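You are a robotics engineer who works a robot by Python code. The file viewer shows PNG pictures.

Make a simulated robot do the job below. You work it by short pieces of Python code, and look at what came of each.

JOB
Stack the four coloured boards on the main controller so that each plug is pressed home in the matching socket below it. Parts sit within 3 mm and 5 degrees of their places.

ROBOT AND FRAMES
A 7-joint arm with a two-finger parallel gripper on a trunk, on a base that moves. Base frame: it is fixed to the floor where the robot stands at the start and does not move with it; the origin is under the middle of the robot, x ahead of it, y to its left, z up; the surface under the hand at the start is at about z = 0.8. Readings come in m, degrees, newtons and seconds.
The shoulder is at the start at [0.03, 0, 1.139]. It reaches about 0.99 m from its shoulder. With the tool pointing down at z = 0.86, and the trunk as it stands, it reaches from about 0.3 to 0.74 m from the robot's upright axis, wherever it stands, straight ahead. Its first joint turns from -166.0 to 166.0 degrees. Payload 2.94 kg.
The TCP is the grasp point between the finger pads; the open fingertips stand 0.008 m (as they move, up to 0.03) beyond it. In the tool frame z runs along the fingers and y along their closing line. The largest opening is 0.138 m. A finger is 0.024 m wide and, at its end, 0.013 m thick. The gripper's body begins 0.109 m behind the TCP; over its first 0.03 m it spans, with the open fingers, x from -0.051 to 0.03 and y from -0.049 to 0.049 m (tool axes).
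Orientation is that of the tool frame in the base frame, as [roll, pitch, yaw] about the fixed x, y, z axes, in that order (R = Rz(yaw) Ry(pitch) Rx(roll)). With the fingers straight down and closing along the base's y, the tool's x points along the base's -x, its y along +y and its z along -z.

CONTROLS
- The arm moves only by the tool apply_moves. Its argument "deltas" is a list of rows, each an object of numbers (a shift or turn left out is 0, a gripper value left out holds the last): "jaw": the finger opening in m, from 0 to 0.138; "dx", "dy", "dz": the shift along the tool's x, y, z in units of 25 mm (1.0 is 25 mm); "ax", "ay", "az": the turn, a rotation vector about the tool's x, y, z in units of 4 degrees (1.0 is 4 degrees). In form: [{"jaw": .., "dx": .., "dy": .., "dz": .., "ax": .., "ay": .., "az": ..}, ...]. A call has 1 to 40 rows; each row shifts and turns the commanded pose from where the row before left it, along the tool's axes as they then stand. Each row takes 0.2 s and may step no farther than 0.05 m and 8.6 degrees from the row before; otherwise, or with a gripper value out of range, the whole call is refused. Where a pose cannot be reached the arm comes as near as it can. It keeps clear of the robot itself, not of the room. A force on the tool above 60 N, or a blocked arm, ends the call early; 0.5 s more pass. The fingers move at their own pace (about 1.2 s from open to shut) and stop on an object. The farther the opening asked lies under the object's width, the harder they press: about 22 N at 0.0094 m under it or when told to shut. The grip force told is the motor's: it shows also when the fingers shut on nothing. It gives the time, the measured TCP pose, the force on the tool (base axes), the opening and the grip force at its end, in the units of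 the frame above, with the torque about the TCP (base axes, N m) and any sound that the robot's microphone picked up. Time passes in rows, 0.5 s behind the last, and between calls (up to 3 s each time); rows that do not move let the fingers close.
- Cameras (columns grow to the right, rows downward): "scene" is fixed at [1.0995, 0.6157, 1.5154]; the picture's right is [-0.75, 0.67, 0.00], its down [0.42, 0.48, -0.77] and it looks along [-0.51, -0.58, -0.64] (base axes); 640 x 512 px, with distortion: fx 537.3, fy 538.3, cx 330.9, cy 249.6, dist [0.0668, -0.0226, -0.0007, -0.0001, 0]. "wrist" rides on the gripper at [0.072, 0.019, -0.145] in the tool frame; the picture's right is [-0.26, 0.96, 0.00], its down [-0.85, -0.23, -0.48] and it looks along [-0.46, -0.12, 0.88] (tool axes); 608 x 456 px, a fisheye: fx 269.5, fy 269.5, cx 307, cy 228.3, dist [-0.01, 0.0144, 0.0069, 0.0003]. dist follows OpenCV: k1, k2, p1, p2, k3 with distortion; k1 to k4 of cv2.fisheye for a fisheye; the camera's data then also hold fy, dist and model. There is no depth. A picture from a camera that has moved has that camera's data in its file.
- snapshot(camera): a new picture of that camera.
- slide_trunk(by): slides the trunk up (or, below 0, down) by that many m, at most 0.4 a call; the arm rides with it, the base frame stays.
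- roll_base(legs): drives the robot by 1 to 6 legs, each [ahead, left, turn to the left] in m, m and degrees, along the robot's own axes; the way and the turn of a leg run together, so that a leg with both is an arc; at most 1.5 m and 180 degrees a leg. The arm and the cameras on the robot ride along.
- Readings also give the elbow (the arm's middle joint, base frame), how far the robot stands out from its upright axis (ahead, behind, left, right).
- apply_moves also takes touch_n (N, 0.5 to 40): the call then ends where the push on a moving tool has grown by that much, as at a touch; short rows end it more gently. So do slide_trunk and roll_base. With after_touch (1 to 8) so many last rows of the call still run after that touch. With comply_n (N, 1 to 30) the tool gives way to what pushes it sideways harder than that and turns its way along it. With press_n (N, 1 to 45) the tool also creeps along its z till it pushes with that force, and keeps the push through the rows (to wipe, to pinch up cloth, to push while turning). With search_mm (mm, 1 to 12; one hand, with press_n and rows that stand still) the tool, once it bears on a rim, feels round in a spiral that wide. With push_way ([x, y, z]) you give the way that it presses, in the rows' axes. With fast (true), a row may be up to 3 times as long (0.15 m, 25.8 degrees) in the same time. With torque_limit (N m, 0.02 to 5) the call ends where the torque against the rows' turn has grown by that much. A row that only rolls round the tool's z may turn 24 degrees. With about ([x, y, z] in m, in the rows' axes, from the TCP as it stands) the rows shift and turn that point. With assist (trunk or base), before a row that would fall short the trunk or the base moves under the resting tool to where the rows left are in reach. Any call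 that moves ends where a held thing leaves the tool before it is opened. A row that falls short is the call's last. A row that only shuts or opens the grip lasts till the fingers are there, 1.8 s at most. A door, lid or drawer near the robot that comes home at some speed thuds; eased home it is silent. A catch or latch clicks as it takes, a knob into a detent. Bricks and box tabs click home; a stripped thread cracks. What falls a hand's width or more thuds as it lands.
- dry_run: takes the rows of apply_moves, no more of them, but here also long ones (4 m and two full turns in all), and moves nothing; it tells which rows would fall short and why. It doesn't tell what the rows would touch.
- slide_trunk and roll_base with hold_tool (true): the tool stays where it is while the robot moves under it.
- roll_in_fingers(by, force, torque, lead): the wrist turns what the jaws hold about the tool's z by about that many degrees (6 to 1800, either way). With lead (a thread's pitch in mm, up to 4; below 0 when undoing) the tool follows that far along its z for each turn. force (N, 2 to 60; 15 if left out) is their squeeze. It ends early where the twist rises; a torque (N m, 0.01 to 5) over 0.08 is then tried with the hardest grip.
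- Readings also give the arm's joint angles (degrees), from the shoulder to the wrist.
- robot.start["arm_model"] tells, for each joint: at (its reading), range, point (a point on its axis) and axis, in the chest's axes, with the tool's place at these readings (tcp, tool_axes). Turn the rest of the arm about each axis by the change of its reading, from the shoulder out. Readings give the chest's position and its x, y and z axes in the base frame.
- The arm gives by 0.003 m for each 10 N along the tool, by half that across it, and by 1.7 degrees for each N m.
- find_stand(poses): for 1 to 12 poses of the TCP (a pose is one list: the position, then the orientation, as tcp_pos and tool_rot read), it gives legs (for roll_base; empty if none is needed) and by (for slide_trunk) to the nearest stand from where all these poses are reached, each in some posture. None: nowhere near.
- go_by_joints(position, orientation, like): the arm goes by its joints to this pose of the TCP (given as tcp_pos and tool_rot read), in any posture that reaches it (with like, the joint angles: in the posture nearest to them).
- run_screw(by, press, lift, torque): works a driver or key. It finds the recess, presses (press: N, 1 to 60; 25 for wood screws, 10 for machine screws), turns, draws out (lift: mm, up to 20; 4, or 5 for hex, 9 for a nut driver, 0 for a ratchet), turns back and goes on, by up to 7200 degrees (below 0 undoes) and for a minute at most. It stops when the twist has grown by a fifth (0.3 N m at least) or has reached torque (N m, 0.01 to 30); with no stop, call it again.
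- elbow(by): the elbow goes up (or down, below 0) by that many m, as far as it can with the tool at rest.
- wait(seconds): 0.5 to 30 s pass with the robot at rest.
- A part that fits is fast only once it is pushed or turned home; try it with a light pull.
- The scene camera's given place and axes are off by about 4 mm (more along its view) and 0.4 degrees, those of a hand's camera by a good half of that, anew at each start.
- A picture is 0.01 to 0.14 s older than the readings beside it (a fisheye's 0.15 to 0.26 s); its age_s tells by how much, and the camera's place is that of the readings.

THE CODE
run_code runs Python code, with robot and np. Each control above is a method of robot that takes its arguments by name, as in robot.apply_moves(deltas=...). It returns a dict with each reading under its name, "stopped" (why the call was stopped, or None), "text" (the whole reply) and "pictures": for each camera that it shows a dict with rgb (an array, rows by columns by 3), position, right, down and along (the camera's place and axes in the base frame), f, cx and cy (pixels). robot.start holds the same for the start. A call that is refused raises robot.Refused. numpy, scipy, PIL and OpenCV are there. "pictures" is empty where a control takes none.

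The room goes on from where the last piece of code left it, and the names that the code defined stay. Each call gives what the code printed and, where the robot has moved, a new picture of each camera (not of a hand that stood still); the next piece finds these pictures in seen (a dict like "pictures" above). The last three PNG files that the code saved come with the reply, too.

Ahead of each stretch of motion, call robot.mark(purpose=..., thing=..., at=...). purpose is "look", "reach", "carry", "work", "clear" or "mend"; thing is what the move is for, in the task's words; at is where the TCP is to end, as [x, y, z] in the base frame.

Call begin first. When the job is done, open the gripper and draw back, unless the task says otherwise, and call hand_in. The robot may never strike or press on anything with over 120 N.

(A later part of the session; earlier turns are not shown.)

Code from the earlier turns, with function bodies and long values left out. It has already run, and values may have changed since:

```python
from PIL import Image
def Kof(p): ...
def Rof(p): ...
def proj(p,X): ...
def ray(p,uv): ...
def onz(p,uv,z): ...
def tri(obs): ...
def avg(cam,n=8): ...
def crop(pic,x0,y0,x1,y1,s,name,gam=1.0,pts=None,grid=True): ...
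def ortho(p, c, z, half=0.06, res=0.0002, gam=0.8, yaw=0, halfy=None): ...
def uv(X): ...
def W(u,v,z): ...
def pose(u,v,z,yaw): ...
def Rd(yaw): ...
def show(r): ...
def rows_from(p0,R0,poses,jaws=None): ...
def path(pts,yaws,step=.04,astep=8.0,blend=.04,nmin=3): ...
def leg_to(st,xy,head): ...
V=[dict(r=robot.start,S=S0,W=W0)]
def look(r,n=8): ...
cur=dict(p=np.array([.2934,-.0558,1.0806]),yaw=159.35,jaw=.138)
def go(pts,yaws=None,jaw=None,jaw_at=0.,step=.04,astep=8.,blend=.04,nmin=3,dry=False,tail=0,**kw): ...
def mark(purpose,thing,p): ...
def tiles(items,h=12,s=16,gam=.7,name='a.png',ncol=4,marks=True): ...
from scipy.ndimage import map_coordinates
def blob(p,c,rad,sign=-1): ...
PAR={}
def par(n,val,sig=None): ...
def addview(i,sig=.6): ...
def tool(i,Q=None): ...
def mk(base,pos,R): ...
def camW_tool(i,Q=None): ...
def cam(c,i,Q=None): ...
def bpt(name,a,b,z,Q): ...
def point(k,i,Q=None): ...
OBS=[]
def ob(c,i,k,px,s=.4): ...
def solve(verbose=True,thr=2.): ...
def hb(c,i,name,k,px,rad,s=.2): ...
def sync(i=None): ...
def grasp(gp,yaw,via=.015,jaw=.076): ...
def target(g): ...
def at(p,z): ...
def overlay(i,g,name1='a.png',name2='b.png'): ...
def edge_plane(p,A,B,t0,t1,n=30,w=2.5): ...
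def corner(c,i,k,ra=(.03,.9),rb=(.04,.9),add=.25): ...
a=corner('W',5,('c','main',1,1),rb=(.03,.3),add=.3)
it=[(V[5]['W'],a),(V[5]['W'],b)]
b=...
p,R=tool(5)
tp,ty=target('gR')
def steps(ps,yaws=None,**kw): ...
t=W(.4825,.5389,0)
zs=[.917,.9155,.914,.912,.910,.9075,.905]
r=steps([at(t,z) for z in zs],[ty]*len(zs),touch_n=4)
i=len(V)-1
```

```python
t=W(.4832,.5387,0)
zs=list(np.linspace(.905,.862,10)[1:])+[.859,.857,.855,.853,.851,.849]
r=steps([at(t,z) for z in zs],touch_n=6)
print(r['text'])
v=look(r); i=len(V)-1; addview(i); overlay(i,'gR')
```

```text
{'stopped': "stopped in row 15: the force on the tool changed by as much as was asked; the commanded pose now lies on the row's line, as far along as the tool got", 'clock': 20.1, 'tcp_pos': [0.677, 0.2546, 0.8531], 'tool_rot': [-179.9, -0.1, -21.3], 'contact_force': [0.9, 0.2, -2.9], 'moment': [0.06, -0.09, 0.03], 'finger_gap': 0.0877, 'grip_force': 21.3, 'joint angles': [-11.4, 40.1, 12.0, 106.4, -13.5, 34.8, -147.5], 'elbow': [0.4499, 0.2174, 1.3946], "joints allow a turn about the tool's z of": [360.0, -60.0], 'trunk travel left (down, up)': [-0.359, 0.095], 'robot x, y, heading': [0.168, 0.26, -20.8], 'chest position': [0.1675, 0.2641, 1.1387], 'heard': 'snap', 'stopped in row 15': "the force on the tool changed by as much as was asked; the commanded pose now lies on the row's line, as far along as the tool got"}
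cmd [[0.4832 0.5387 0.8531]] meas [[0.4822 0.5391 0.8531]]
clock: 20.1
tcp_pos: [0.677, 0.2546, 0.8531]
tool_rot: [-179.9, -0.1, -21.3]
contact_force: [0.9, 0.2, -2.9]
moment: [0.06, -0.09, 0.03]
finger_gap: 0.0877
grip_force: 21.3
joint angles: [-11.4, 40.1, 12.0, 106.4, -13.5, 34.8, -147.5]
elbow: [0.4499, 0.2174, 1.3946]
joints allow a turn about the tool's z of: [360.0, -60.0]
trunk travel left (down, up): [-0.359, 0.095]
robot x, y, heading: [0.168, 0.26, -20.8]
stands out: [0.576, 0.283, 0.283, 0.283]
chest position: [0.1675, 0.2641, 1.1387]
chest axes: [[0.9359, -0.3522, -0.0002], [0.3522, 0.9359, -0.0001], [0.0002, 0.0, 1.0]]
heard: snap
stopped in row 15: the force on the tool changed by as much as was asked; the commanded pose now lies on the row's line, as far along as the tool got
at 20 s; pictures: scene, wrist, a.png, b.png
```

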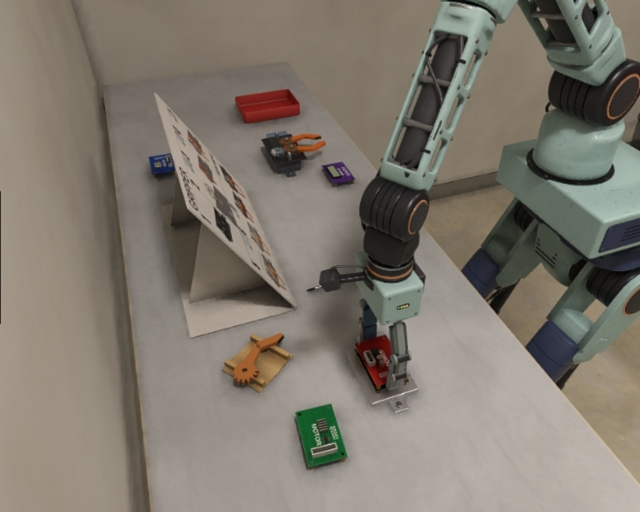

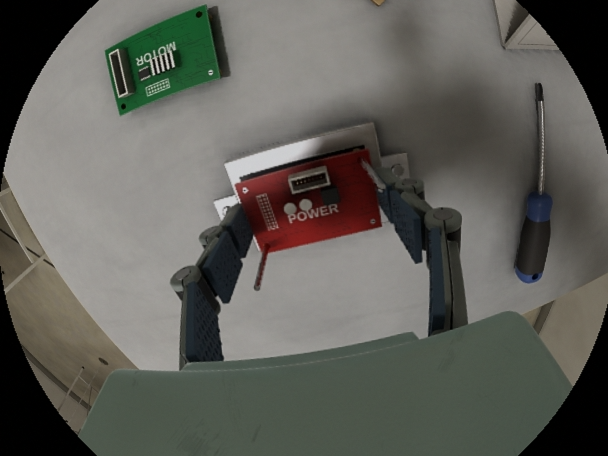

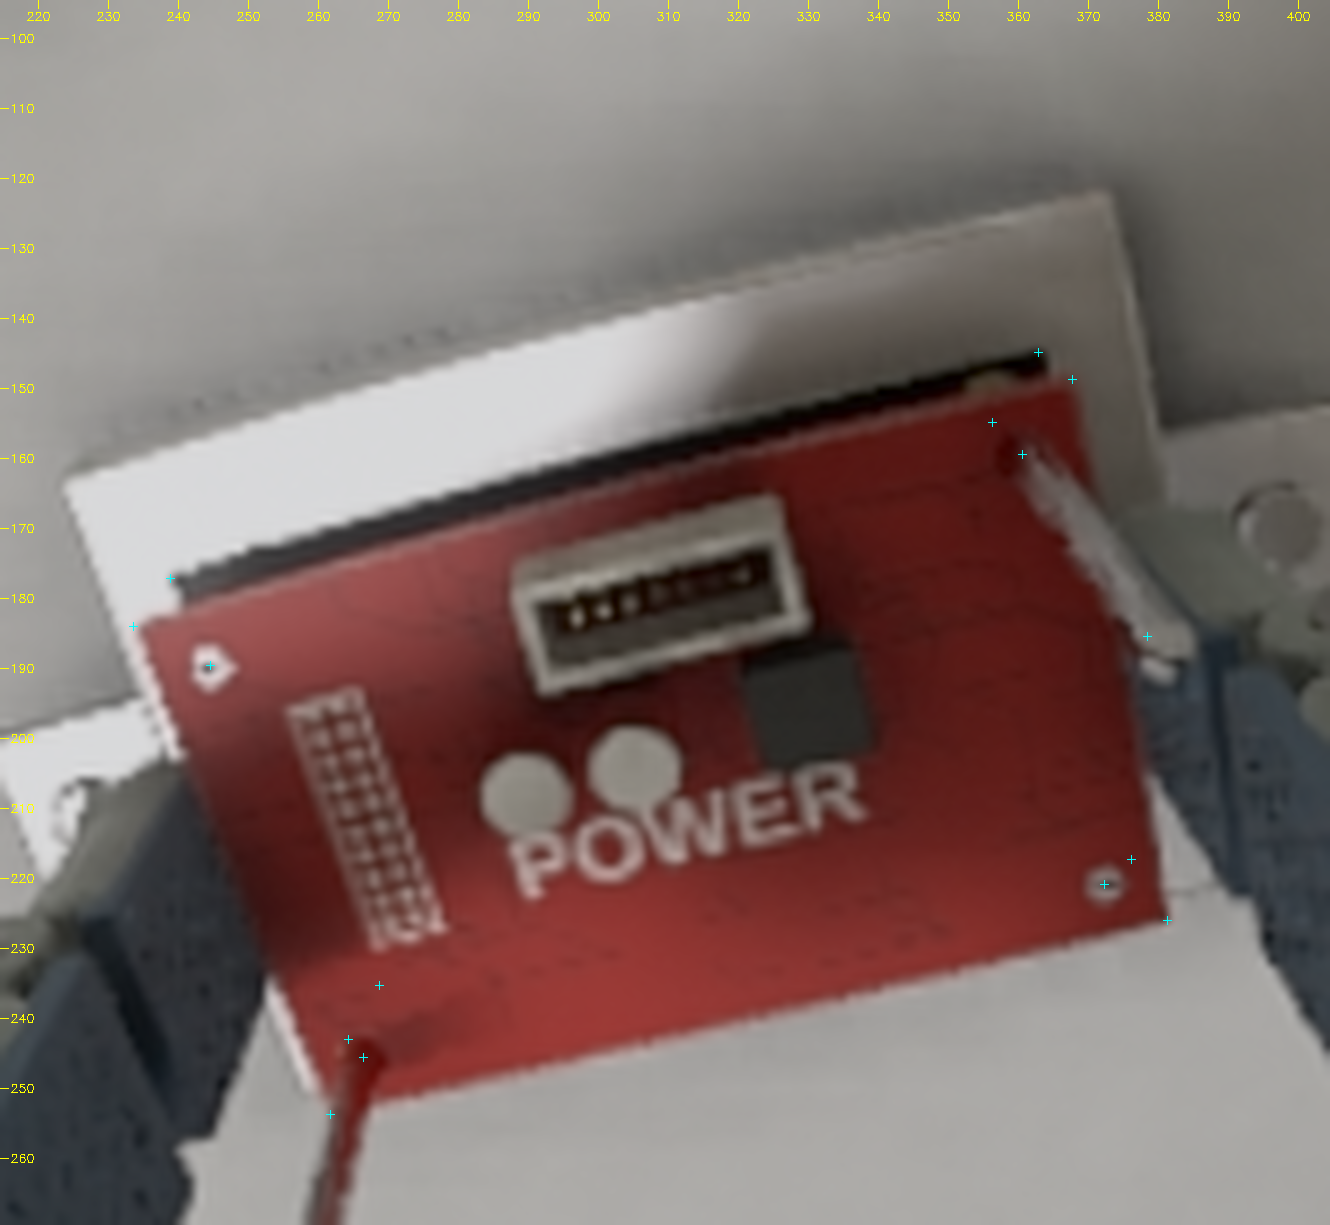

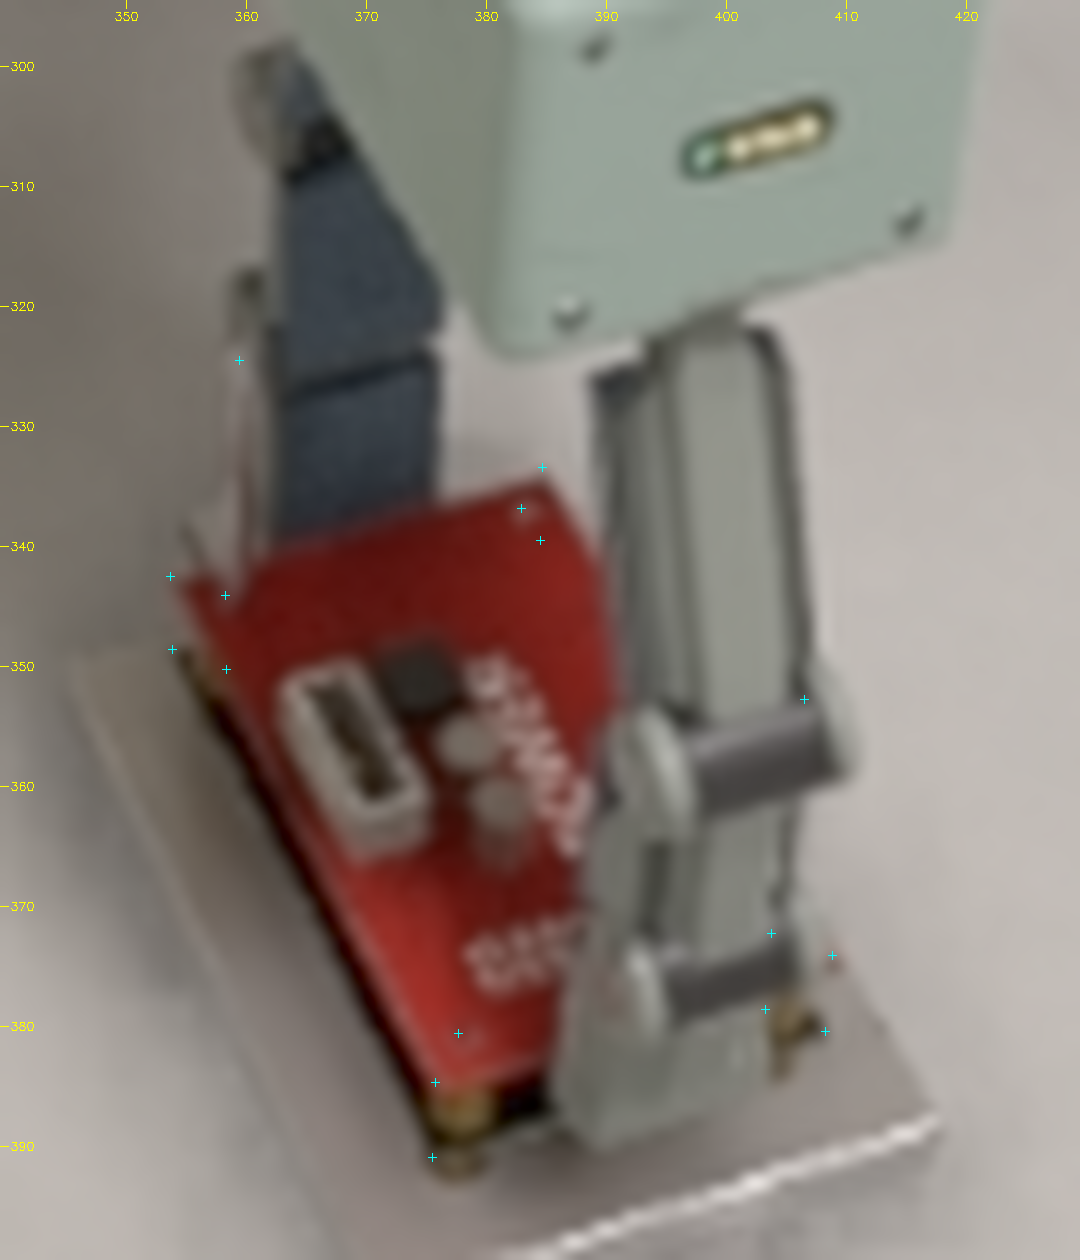

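```python
def dz(mms,**kw):
    r=robot.apply_moves(deltas=[dict(dz=float(m)/25) for m in mms],**kw); cur['p'][2]-=sum(mms)/1e3
    print({k:r.get(k) for k in('stopped','clock','tcp_pos','tool_rot','contact_force','mean force','moment','finger_gap','heard')}); return r
mark('work','red board',at(t,.851))
r=dz([2.5,2.]); vp=look(r,4); addview(len(V)-1)
r=dz([-2.5,-2.3]); v=look(r,4); addview(len(V)-1)
Image.fromarray(np.hstack([crop(q['S'],345,325,420,400,8,None,.6) for q in V[-3:]])).save('a.png')
Image.fromarray(np.vstack([crop(q['W'],220,135,390,195,8,None,.6) for q in V[-3:]])).save('b.png')
```

```text
{'stopped': None, 'clock': 20.7, 'tcp_pos': [0.677, 0.2546, 0.8531], 'tool_rot': [-179.9, -0.2, -21.3], 'contact_force': [-1.4, -0.4, 8.6], 'mean force': None, 'moment': [0.04, 0.02, -0.01], 'finger_gap': 0.088, 'heard': None}
{'stopped': None, 'clock': 21.4, 'tcp_pos': [0.677, 0.2546, 0.8531], 'tool_rot': [-179.9, -0.1, -21.3], 'contact_force': [-0.4, 0.1, -3.0], 'mean force': None, 'moment': [0.03, -0.09, -0.01], 'finger_gap': 0.0879, 'heard': None}
at 21 s; pictures: scene, wrist, a.png, b.png
```

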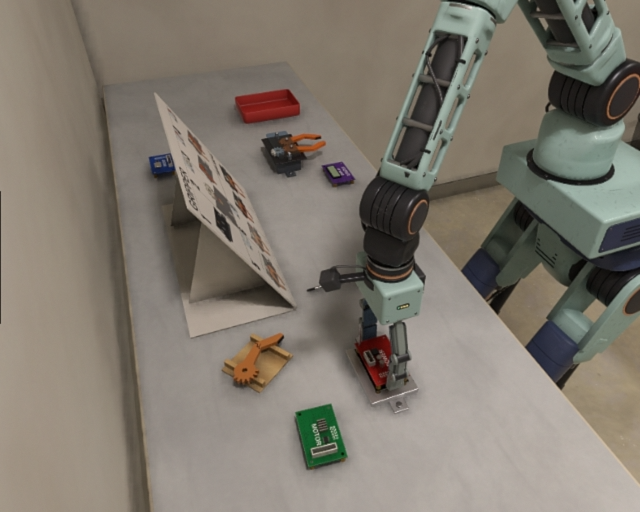

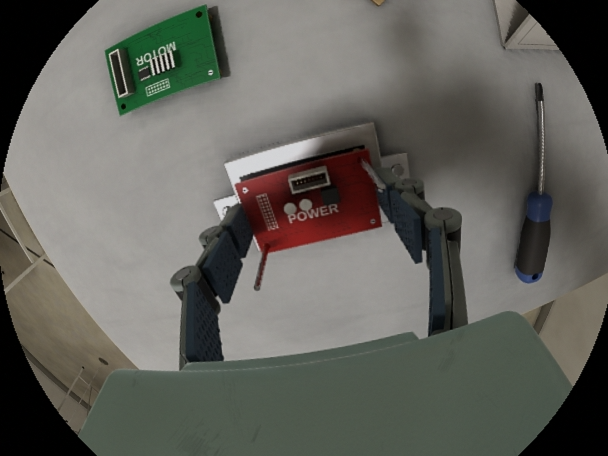

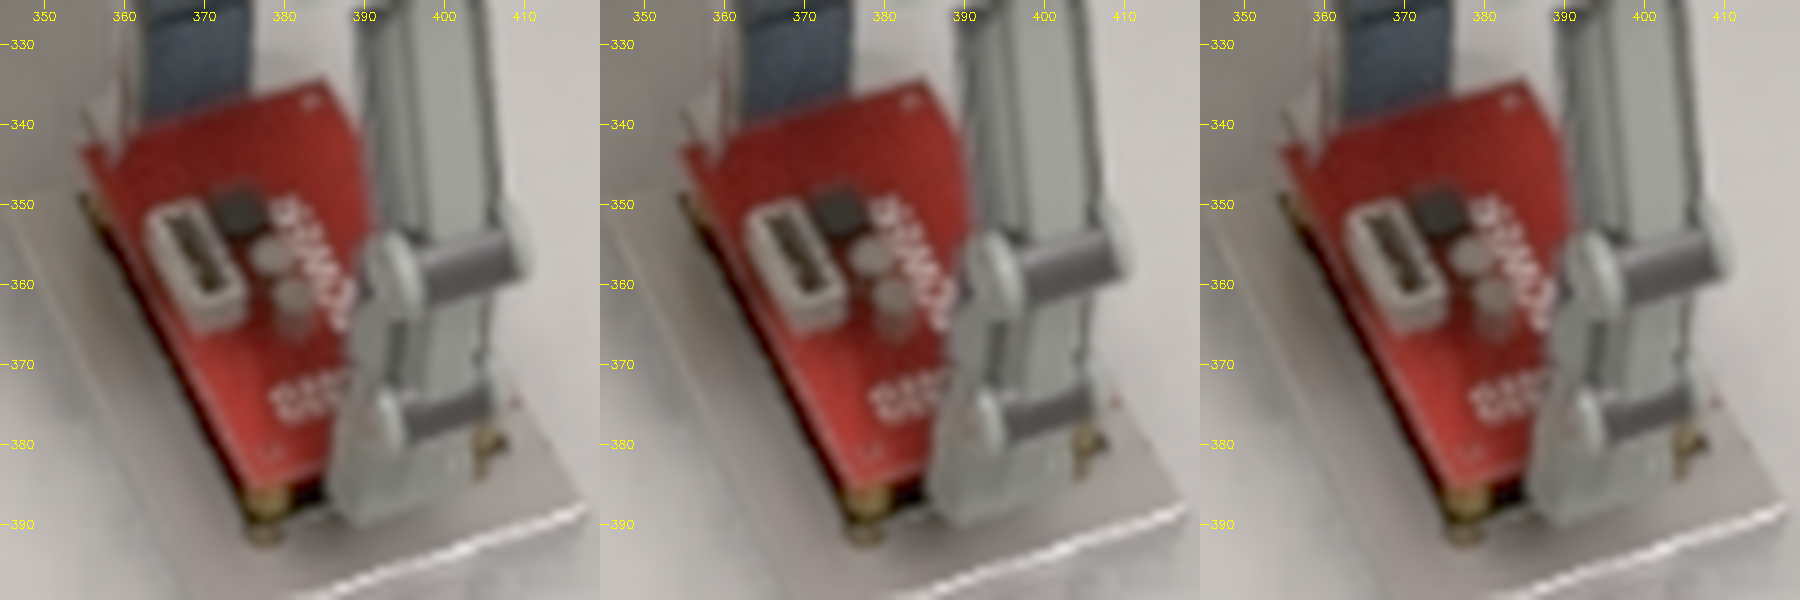

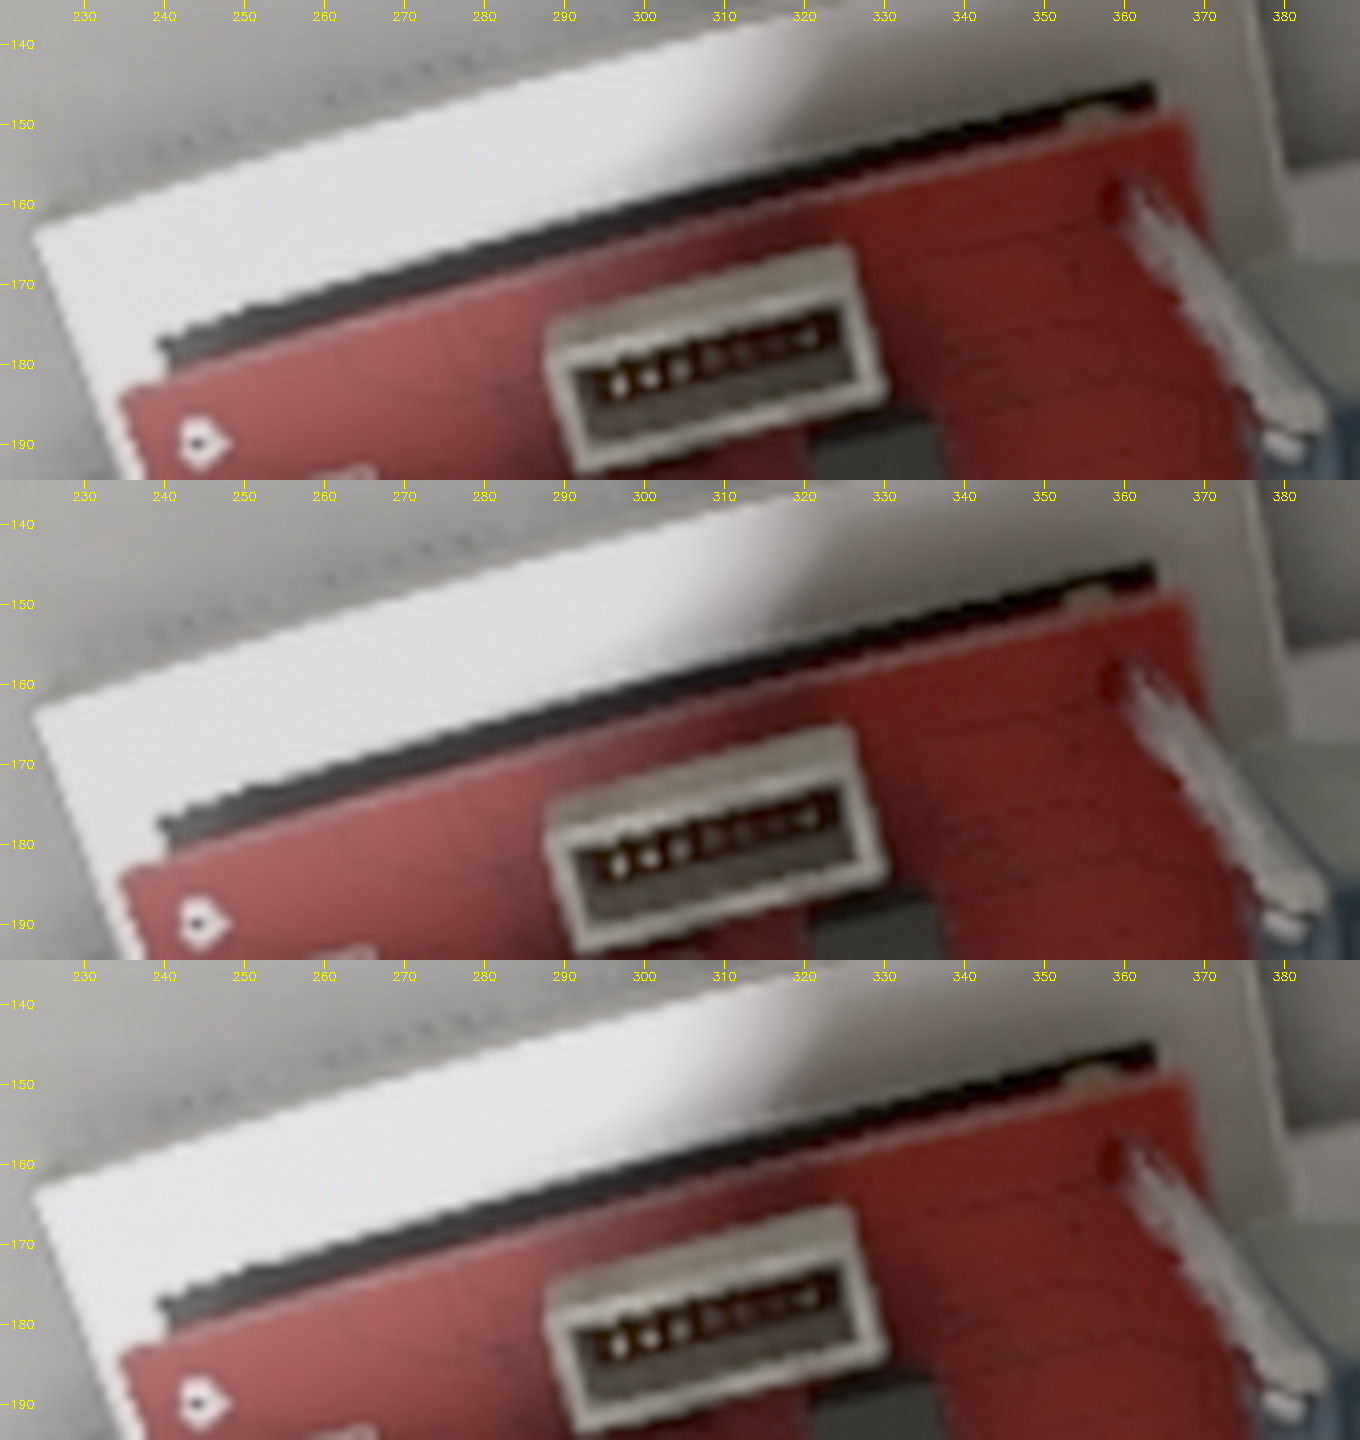

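```python
ob('W',7,('c','main',1,1),(238.8,176.9),.35);ob('W',7,('c','main',-1,1),(363.7,144.4),.35)
for i in (6,7):
    for k in ((1,-1),(-1,1),(-1,-1)):
        px=proj(cam('W',i),point(('h','green')+k,i))[0]; b=hb('W',i,'green',k,px,4.2,.25 if k[0]*k[1]<0 else .4); print(px,b)
ob('S',7,('hc','gR',1,1),(353.7,342.7));ob('S',7,('hc','gR',1,-1),(384.9,333.9));ob('S',7,('hh','gR',1,-1),(383.2,337.1));ob('S',7,('hh','gR',-1,1),(378.1,380.8))
solve(['main','zm','zr','gR','t7','green','zb'])
p,R=tool(7);print(uv(p),'board top',point(('hc','gR',0,0),7)[2]*1e3-PAR['zm'])
def ring(c,r=.0035): a=np.linspace(0,2*np.pi,24);return c+np.c_[r*np.cos(a),r*np.sin(a),0*a]
T=[]
for h in (12.6,13.6,14.6):
    row=[]
    for (c,i,k) in [('W',3,('h','purple',1,-1)),('W',3,('h','purple',1,1)),('S',4,('hh','gR',-1,1)),('S',0,('h','green',1,-1))]:
        X=point(k,i)-[0,0,h/1e3];q=proj(cam(c,i),point(k,i)-[0,0,.0136])[0].astype(int)
        row.append(crop(V[i][c],q[0]-12,q[1]-10,q[0]+10,q[1]+10,18,None,.7,pts=proj(cam(c,i),ring(X,.004 if k[2]*k[3]<0 and k[0]=='h' else .0035)),grid=False))
    T.append(np.hstack(row))
Image.fromarray(np.vstack(T)).save('a.png')
```

```text
[155.7859 101.7735] [156.3018 101.321 ]
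[220.6427  29.844 ] [221.2571  29.5781]
[230.2895  76.4013] [230.9183  76.1584]
[123.5109 106.6165] [122.9941 106.0051]
[198.454   15.0167] [198.5019  14.061 ]
[210.1175  72.7801] [210.2643  72.0575]
zb [812.48] +- [1.07]
zm [818.52] +- [1.13]
zr [880.61] +- [1.19]
green [559.1  668.89  -5.44] +- [0.46 0.49 0.12]
main [482.37 538.68  -0.32] +- [0.35 0.37 0.12]
gR [-0.21 -0.06 19.49  0.06 -0.04 -0.01] +- [0.26 0.15 1.05 0.21 0.24 0.12]
t7 [-0.19  0.19 -0.52 -0.01  0.02  0.01] +- [0.33 0.34 0.37 0.08 0.08 0.06]
res W 2 ('c', 'purple', 1, -1) [-0.95  0.26]
res S 0 ('c', 'main', 1, 1) [-0.17  0.89]
res S 0 ('rod', -1) [-0.15  1.39]
cost 97.58798071844805 252
[[0.4823 0.5389 0.8526]] board top [14.5742]
at 21 s; pictures: a.png
```

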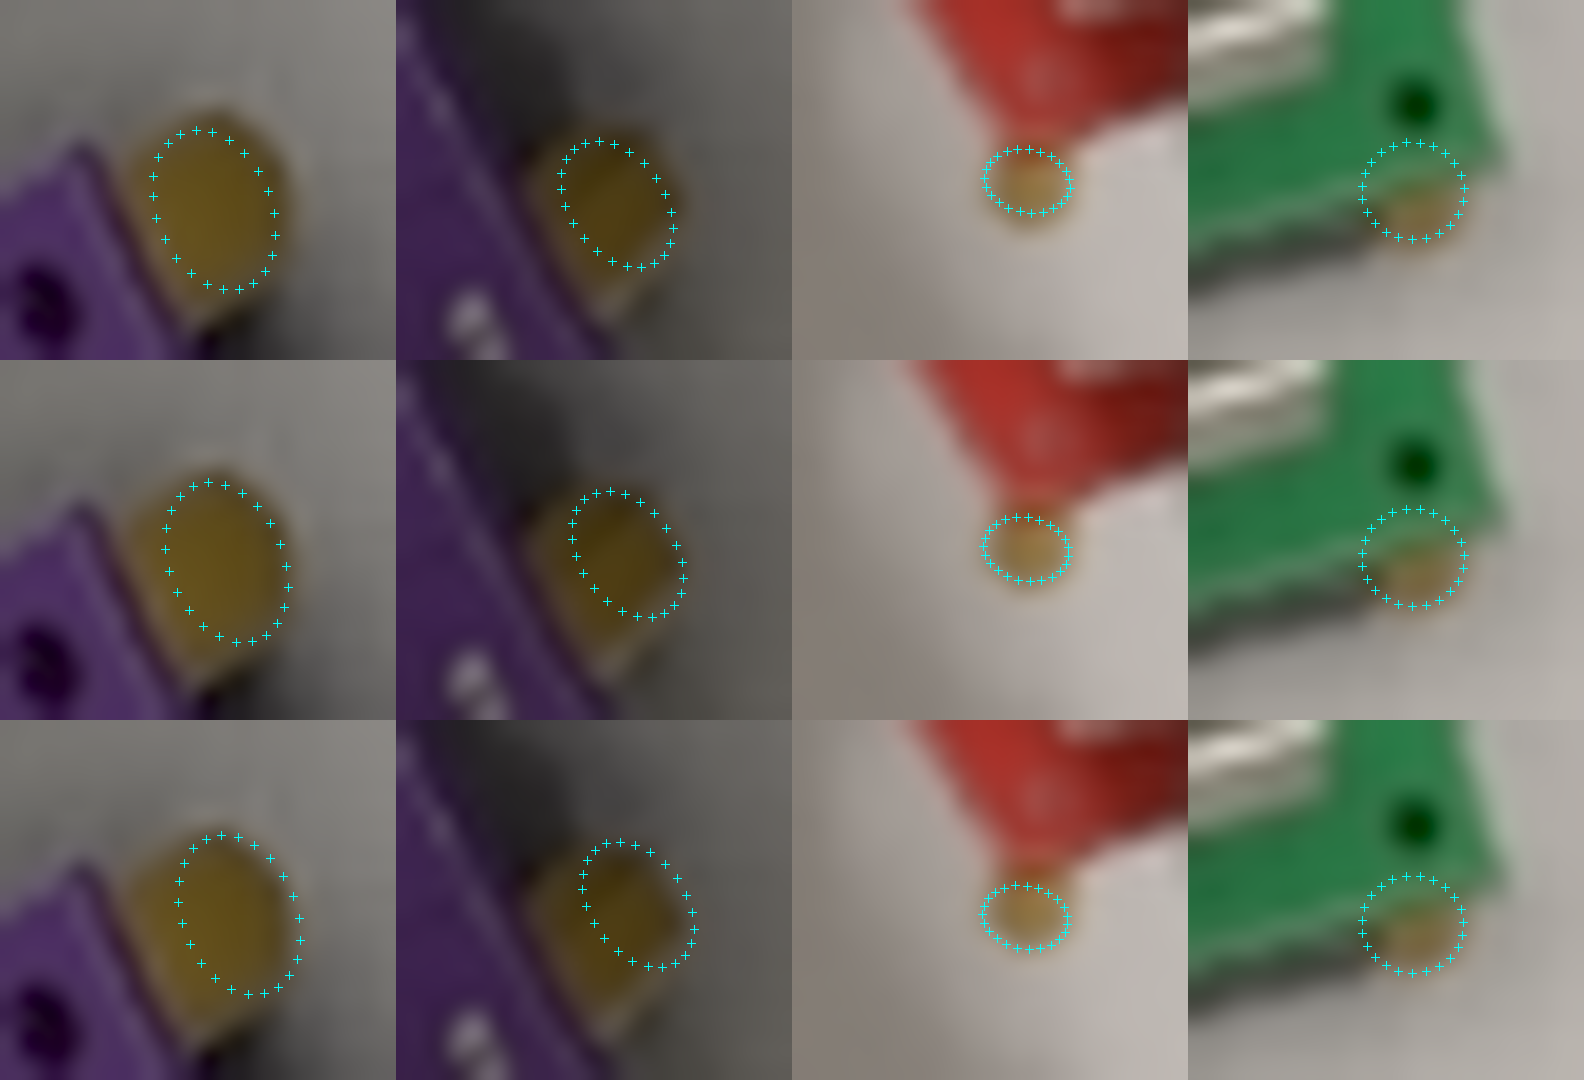

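```python
sync(7); cur['p'][2]+=.001
gp=W(.5591-.0008,.6689-.009,.8325); gy=338.8-5.44
mark('clear','red board',at(cur['p'],.92))
r=robot.apply_moves(deltas=[dict(jaw=.106)]); print(r['finger_gap'],r['contact_force'],r.get('heard'),uv(np.array(r['tcp_pos'])))
assert r['finger_gap']>.1
mark('reach','green board',gp)
args=([at(cur['p'],.94),at(gp,.925),at(gp,.852)],[cur['yaw'],gy,gy])
pl=go(*args,blend=.03,step=.035,dry=True); print(uv(np.array([p for p,_ in pl])))
r=go(*args,blend=.03,step=.035)
v=look(r); i=len(V)-1; addview(i)
for k in ((1,-1),(-1,1),(-1,-1),(1,1)):
    px=proj(cam('W',i),point(('h','green')+k,i))[0]; b=hb('W',i,'green',k,px,5,.2 if k[0]*k[1]<0 else .4); print(px,b)
solve(['green','t%d'%i]);p,R=tool(i);print('now',uv(p),R.as_euler('xyz',degrees=True))
crop(v['W'],200,120,420,280,6,'a.png',.8)
crop(v['S'],335,310,430,410,10,'b.png',.7)
```

```text
0.1055 [0.2, -0.3, 1.2] None [[0.4811 0.5389 0.8537]]
11 every row is in reach
[[0.4823 0.5389 0.864 ]
 [0.4823 0.5389 0.8873]
 [0.4828 0.5397 0.9197]
 [0.4955 0.5599 0.9372]
 [0.5127 0.5872 0.934 ]
 [0.5298 0.6146 0.9306]
 [0.5469 0.6418 0.9265]
 [0.5579 0.6592 0.9039]
 [0.5583 0.6599 0.8758]
 [0.5583 0.6599 0.8585]
 [0.5583 0.6599 0.852 ]]
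{'stopped': None, 'clock': 24.9, 'tcp_pos': [0.8179, 0.2814, 0.8511], 'tool_rot': [179.9, 0.0, -26.5], 'contact_force': [0.6, -0.9, 0.0], 'moment': [0.03, 0.0, 0.02], 'finger_gap': 0.1055, 'grip_force': 0.1, 'joint angles': [-16.7, 57.8, 11.9, 69.2, -12.5, 54.2, -143.7], 'elbow': [0.517, 0.2382, 1.2998], "joints allow a turn about the tool's z of": [350.0, -50.0], 'trunk travel left (down, up)': [-0.359, 0.095], 'robot x, y, heading': [0.168, 0.26, -20.8], 'chest position': [0.1678, 0.2644, 1.138]}
rows 11 cmd [[0.5583 0.6599 0.852 ]] 333.36 meas [[0.5581 0.6608 0.8511]]
[264.0117 223.8244] [265.2486 224.1122]
[350.6741 142.0913] [351.4941 141.4563]
[362.7442 200.0183] [364.0686 200.7645]
[244.2501 170.3602] [245.3747 171.1402]
green [558.86 668.77  -5.35] +- [0.39 0.41 0.11]
t10 [ 0.27  0.44 -0.16 -0.01 -0.01 -0.09] +- [0.4  0.36 0.41 0.08 0.08 0.09]
res W 2 ('c', 'purple', 1, -1) [-0.94  0.26]
res S 0 ('c', 'main', 1, 1) [-0.18  0.9 ]
res S 0 ('rod', -1) [-0.15  1.4 ]
res W 10 ('h', 'green', -1, 1) [0.17 0.49]
res W 10 ('h', 'green', -1, -1) [-0.2  -0.84]
cost 113.51602147419686 260
now [[0.5586 0.6609 0.8509]] [179.8979  -0.0113 -26.5897]
at 25 s; pictures: scene, wrist, a.png, b.png
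```

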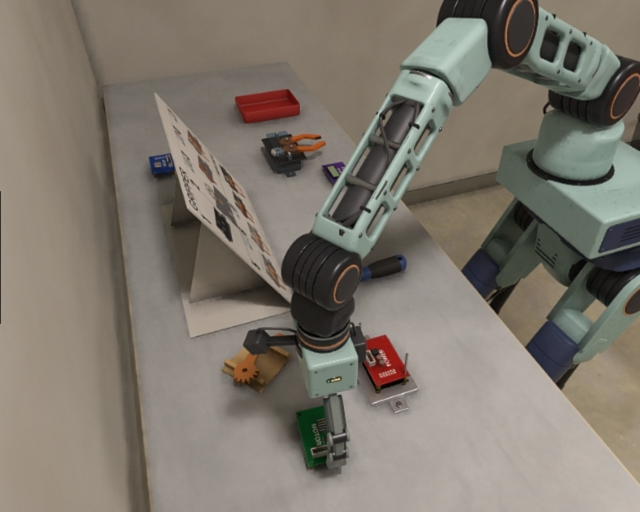

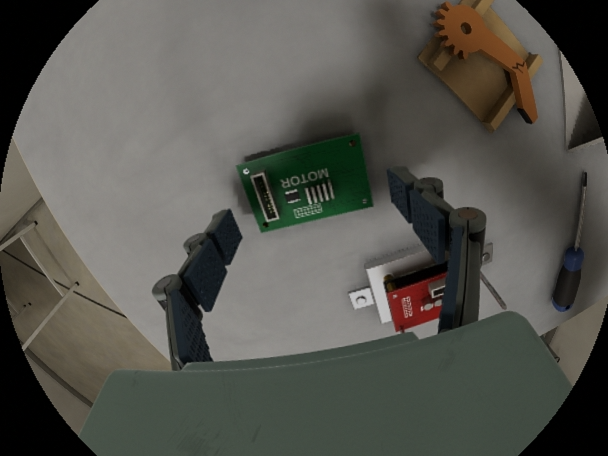

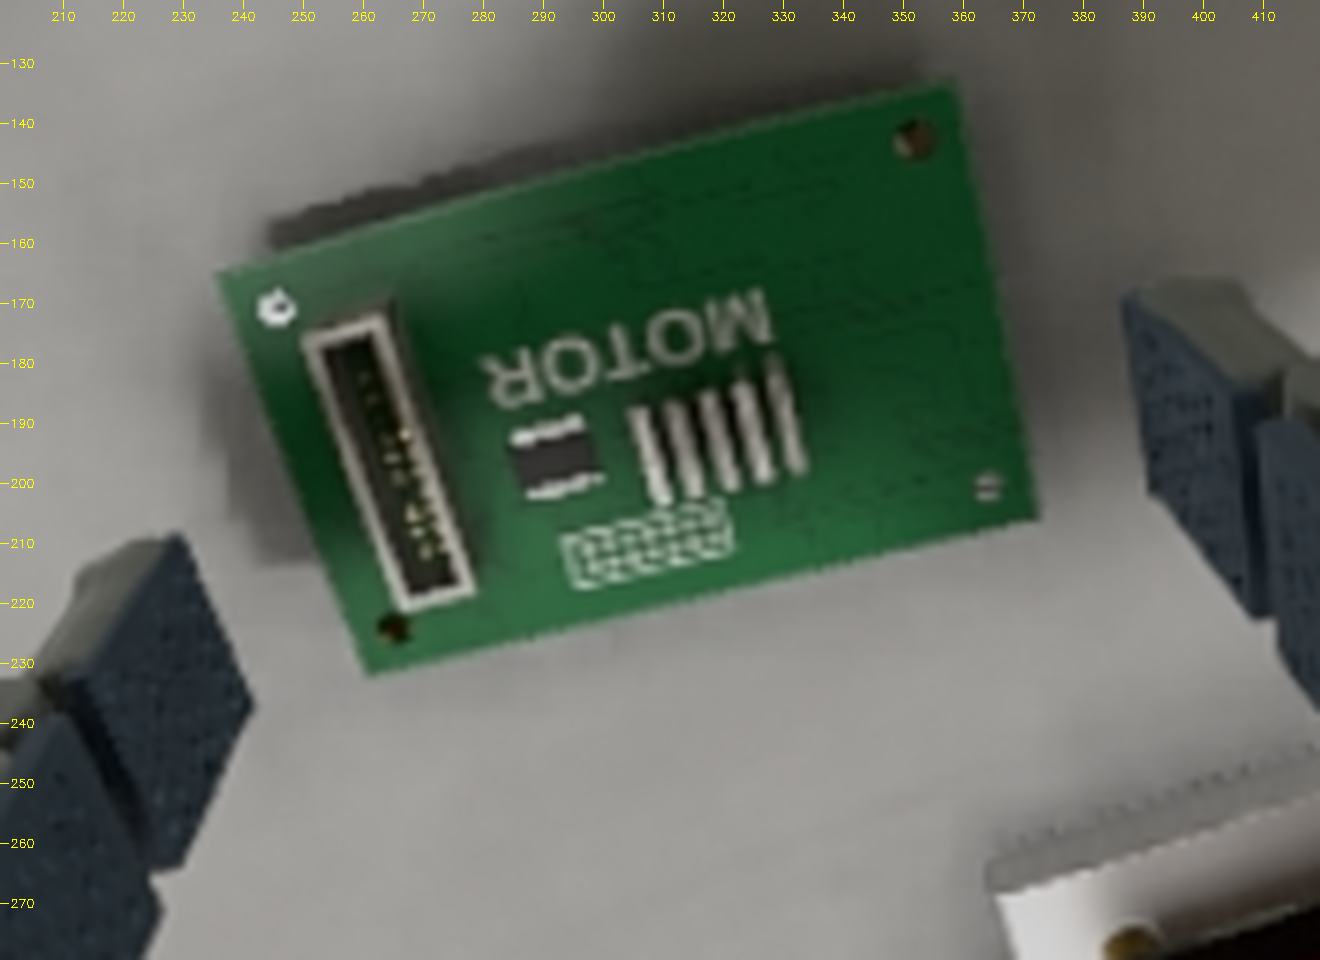

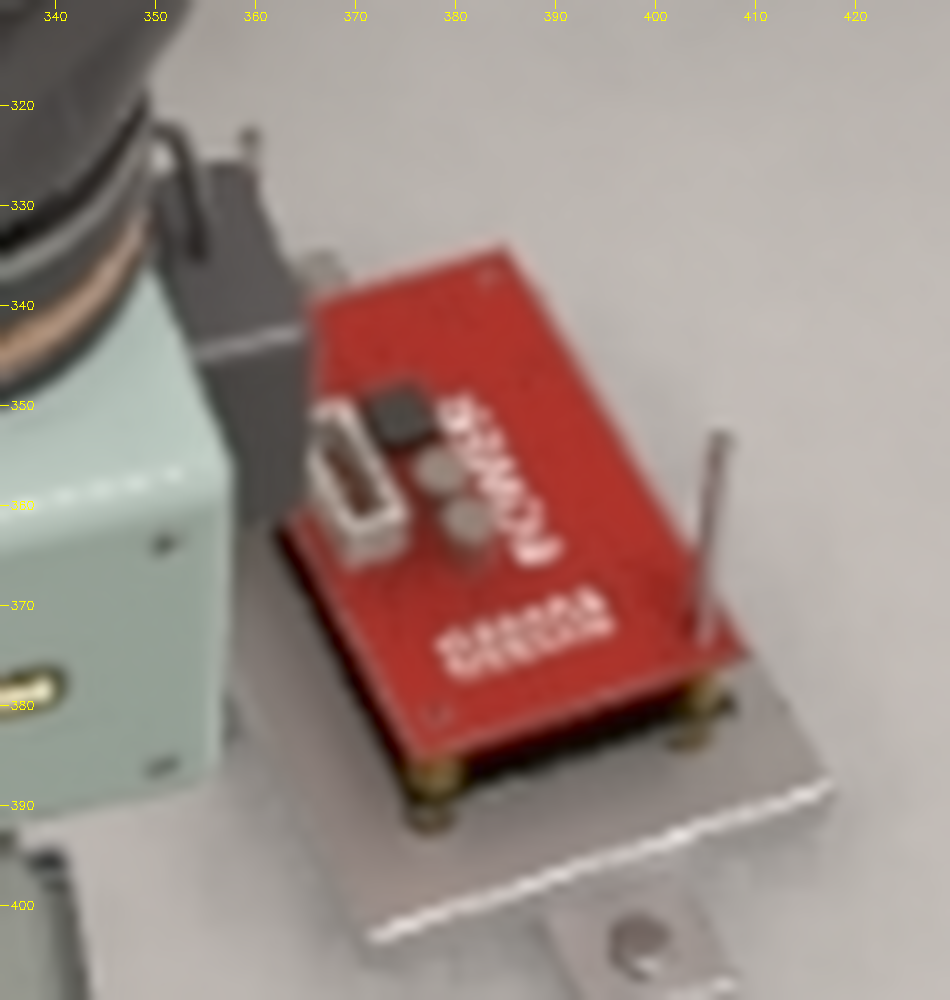

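```python
OBS[:]=[o for o in OBS if not(o[1]==10 and o[2]==('h','green',-1,1))]; ob('W',10,('h','green',-1,1),(351.8,142.6),.3)
solve(['green','t10'])
sync()
gp=W(.5589-.0008,.6688-.0085,.8327); gy=338.8+PAR['green'][2]
r=grasp(gp,gy,via=.01)
v=look(r); i=len(V)-1; addview(i)
crop(v['W'],200,120,420,280,6,'a.png',.7)
a=ortho(cam('W',10),point(('c','green',0,0),0),PAR['zb'][0]/1e3,.034,.00012,yaw=-21.2+PAR['green'][2],halfy=.05)
b=ortho(cam('W',2),point(('c','red',0,0),0),PAR['zb'][0]/1e3+.008,.034,.00012,yaw=-21.2+PAR['red'][2],halfy=.05)
Image.fromarray(np.vstack([a,b])).save('b.png')
```

```text
green [558.85 668.66  -5.43] +- [0.39 0.42 0.1 ]
t10 [ 0.52  0.26  0.07  0.01 -0.01 -0.01] +- [0.41 0.35 0.41 0.08 0.08 0.07]
res W 2 ('c', 'purple', 1, -1) [-0.96  0.26]
res S 0 ('c', 'main', 1, 1) [-0.17  0.9 ]
res S 0 ('rod', -1) [-0.14  1.4 ]
cost 101.20122294377018 260
{'stopped': None, 'clock': 26.4, 'tcp_pos': [0.8155, 0.2822, 0.8327], 'tool_rot': [179.9, 0.0, -26.8], 'contact_force': [1.1, -0.6, 0.0], 'moment': [-0.01, 0.01, -0.02], 'finger_gap': 0.0878, 'grip_force': 21.9, 'joint angles': [-16.8, 59.3, 11.7, 69.7, -12.8, 52.3, -143.1], 'elbow': [0.5229, 0.2368, 1.2923], "joints allow a turn about the tool's z of": [350.0, -50.0], 'trunk travel left (down, up)': [-0.359, 0.095], 'robot x, y, heading': [0.168, 0.26, -20.8], 'chest position': [0.1679, 0.2644, 1.138]}
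cmd [[0.5581 0.6603 0.8327]] meas [[0.558  0.6583 0.8327]]
at 26 s; pictures: scene, wrist, a.png, b.png
```

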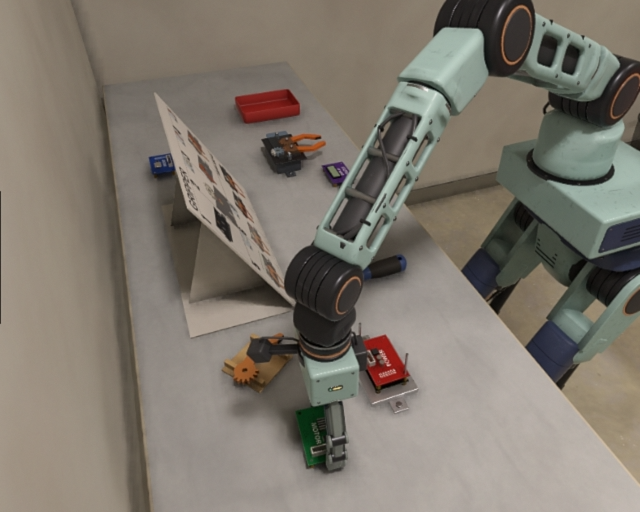

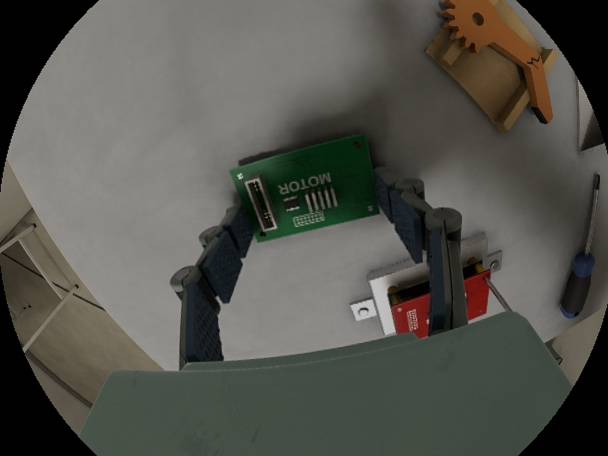

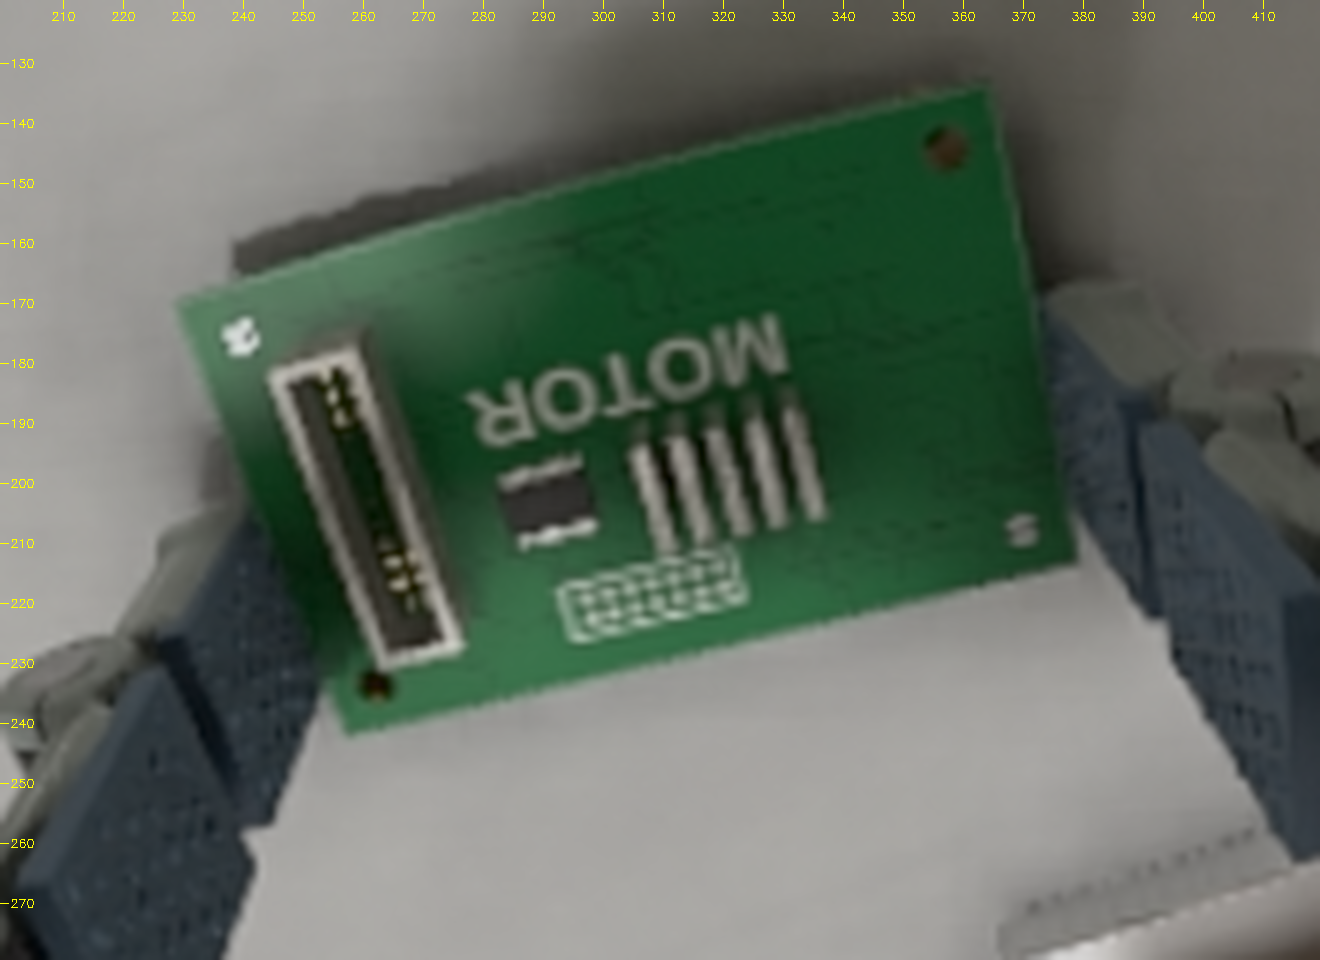

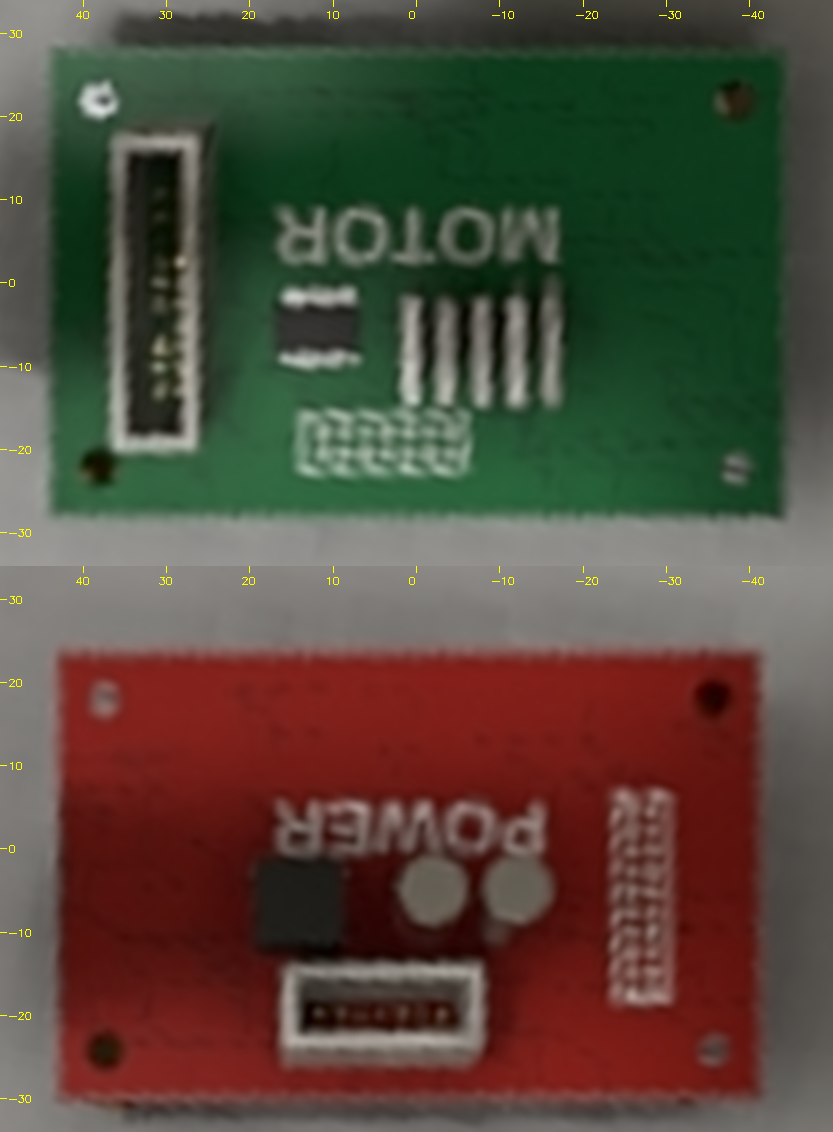

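```python
i=11
par('gG',[9,0,20,0,0,0],[5,5,5,.3,.3,1]); par('green11',PAR['green'],[1,.5,.3])
w=V[i]['W']
pxs={(1,1):(357.2,144.3),(-1,-1):blob(w,(262.3,233.5),4.5),(-1,1):(239.5,175.7),(1,-1):(370,207.7)}
print(pxs)
for k,px in pxs.items():
    s=.25 if k[0]*k[1]>0 else .35
    ob('W',i,('hh','gG')+k,px,s); ob('W',i,('h','green11',-k[0],k[1]),px,s)
solve(['gG','t11','green11'],thr=3); sync()
ymain=158.8+PAR['main'][2]
y0=cur['yaw'];cur['yaw']=ymain; tp,ty=target('gG'); cur['yaw']=y0; print(uv(cur['p']),uv(tp),ty)
mark('carry','green board',at(tp,.867))
args=([cur['p']+[0,0,.025],at(cur['p'],.94),at(tp,.938),at(tp,.9205)],[y0,y0-45,ty,ty])
pl=go(*args,step=.04,astep=8.4,blend=.04,dry=True); print(np.c_[uv(np.array([p for p,_ in pl])),[y for _,y in pl]])
```

```text
{(1, 1): (357.2, 144.3), (-1, -1): array([261.973 , 233.4523]), (-1, 1): (239.5, 175.7), (1, -1): (370, 207.7)}
t11 [ 0.6   0.22  0.01  0.01 -0.    0.01] +- [0.48 0.55 0.38 0.08 0.08 0.08]
gG [ 9.65 -0.07 20.   -0.05  0.05 -0.05] +- [0.27 0.17 1.08 0.28 0.28 0.16]
green11 [557.52 668.35  -5.56] +- [0.58 0.43 0.15]
cost 105.90855264147034 276
[[0.5584 0.6587 0.8327]] [[0.4822 0.5483 0.02  ]] 158.43880273887615
24 every row is in reach
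[[  0.5584   0.6587   0.8454 333.2036]
 [  0.5584   0.6587   0.8666 328.0405]
 [  0.5584   0.6587   0.8824 319.702 ]
 [  0.5584   0.6587   0.8977 311.3634]
 [  0.5584   0.6587   0.9129 303.0249]
 [  0.5584   0.6586   0.9279 294.6864]
 [  0.5566   0.6561   0.9376 286.3479]
 [  0.5524   0.6501   0.9398 278.0093]
 [  0.5475   0.643    0.9397 269.6708]
 [  0.5427   0.6359   0.9396 261.3323]
 [  0.5378   0.6288   0.9395 252.9937]
 [  0.5329   0.6217   0.9393 244.6552]
 [  0.528    0.6146   0.9392 236.3167]
 [  0.5231   0.6075   0.9391 227.9781]
 [  0.5182   0.6004   0.9389 219.6396]
 [  0.5133   0.5933   0.9388 211.3011]
 [  0.5084   0.5862   0.9387 202.9625]
 [  0.5035   0.5791   0.9386 194.624 ]
 [  0.4986   0.572    0.9384 186.2855]
 [  0.4937   0.5649   0.9383 177.947 ]
 [  0.4888   0.5578   0.9382 169.6084]
 [  0.4846   0.5516   0.9372 162.3817]
 [  0.4822   0.5483   0.9284 158.4388]
 [  0.4822   0.5483   0.9205 158.4388]]
at 26 s; pictures: scene, wrist
```

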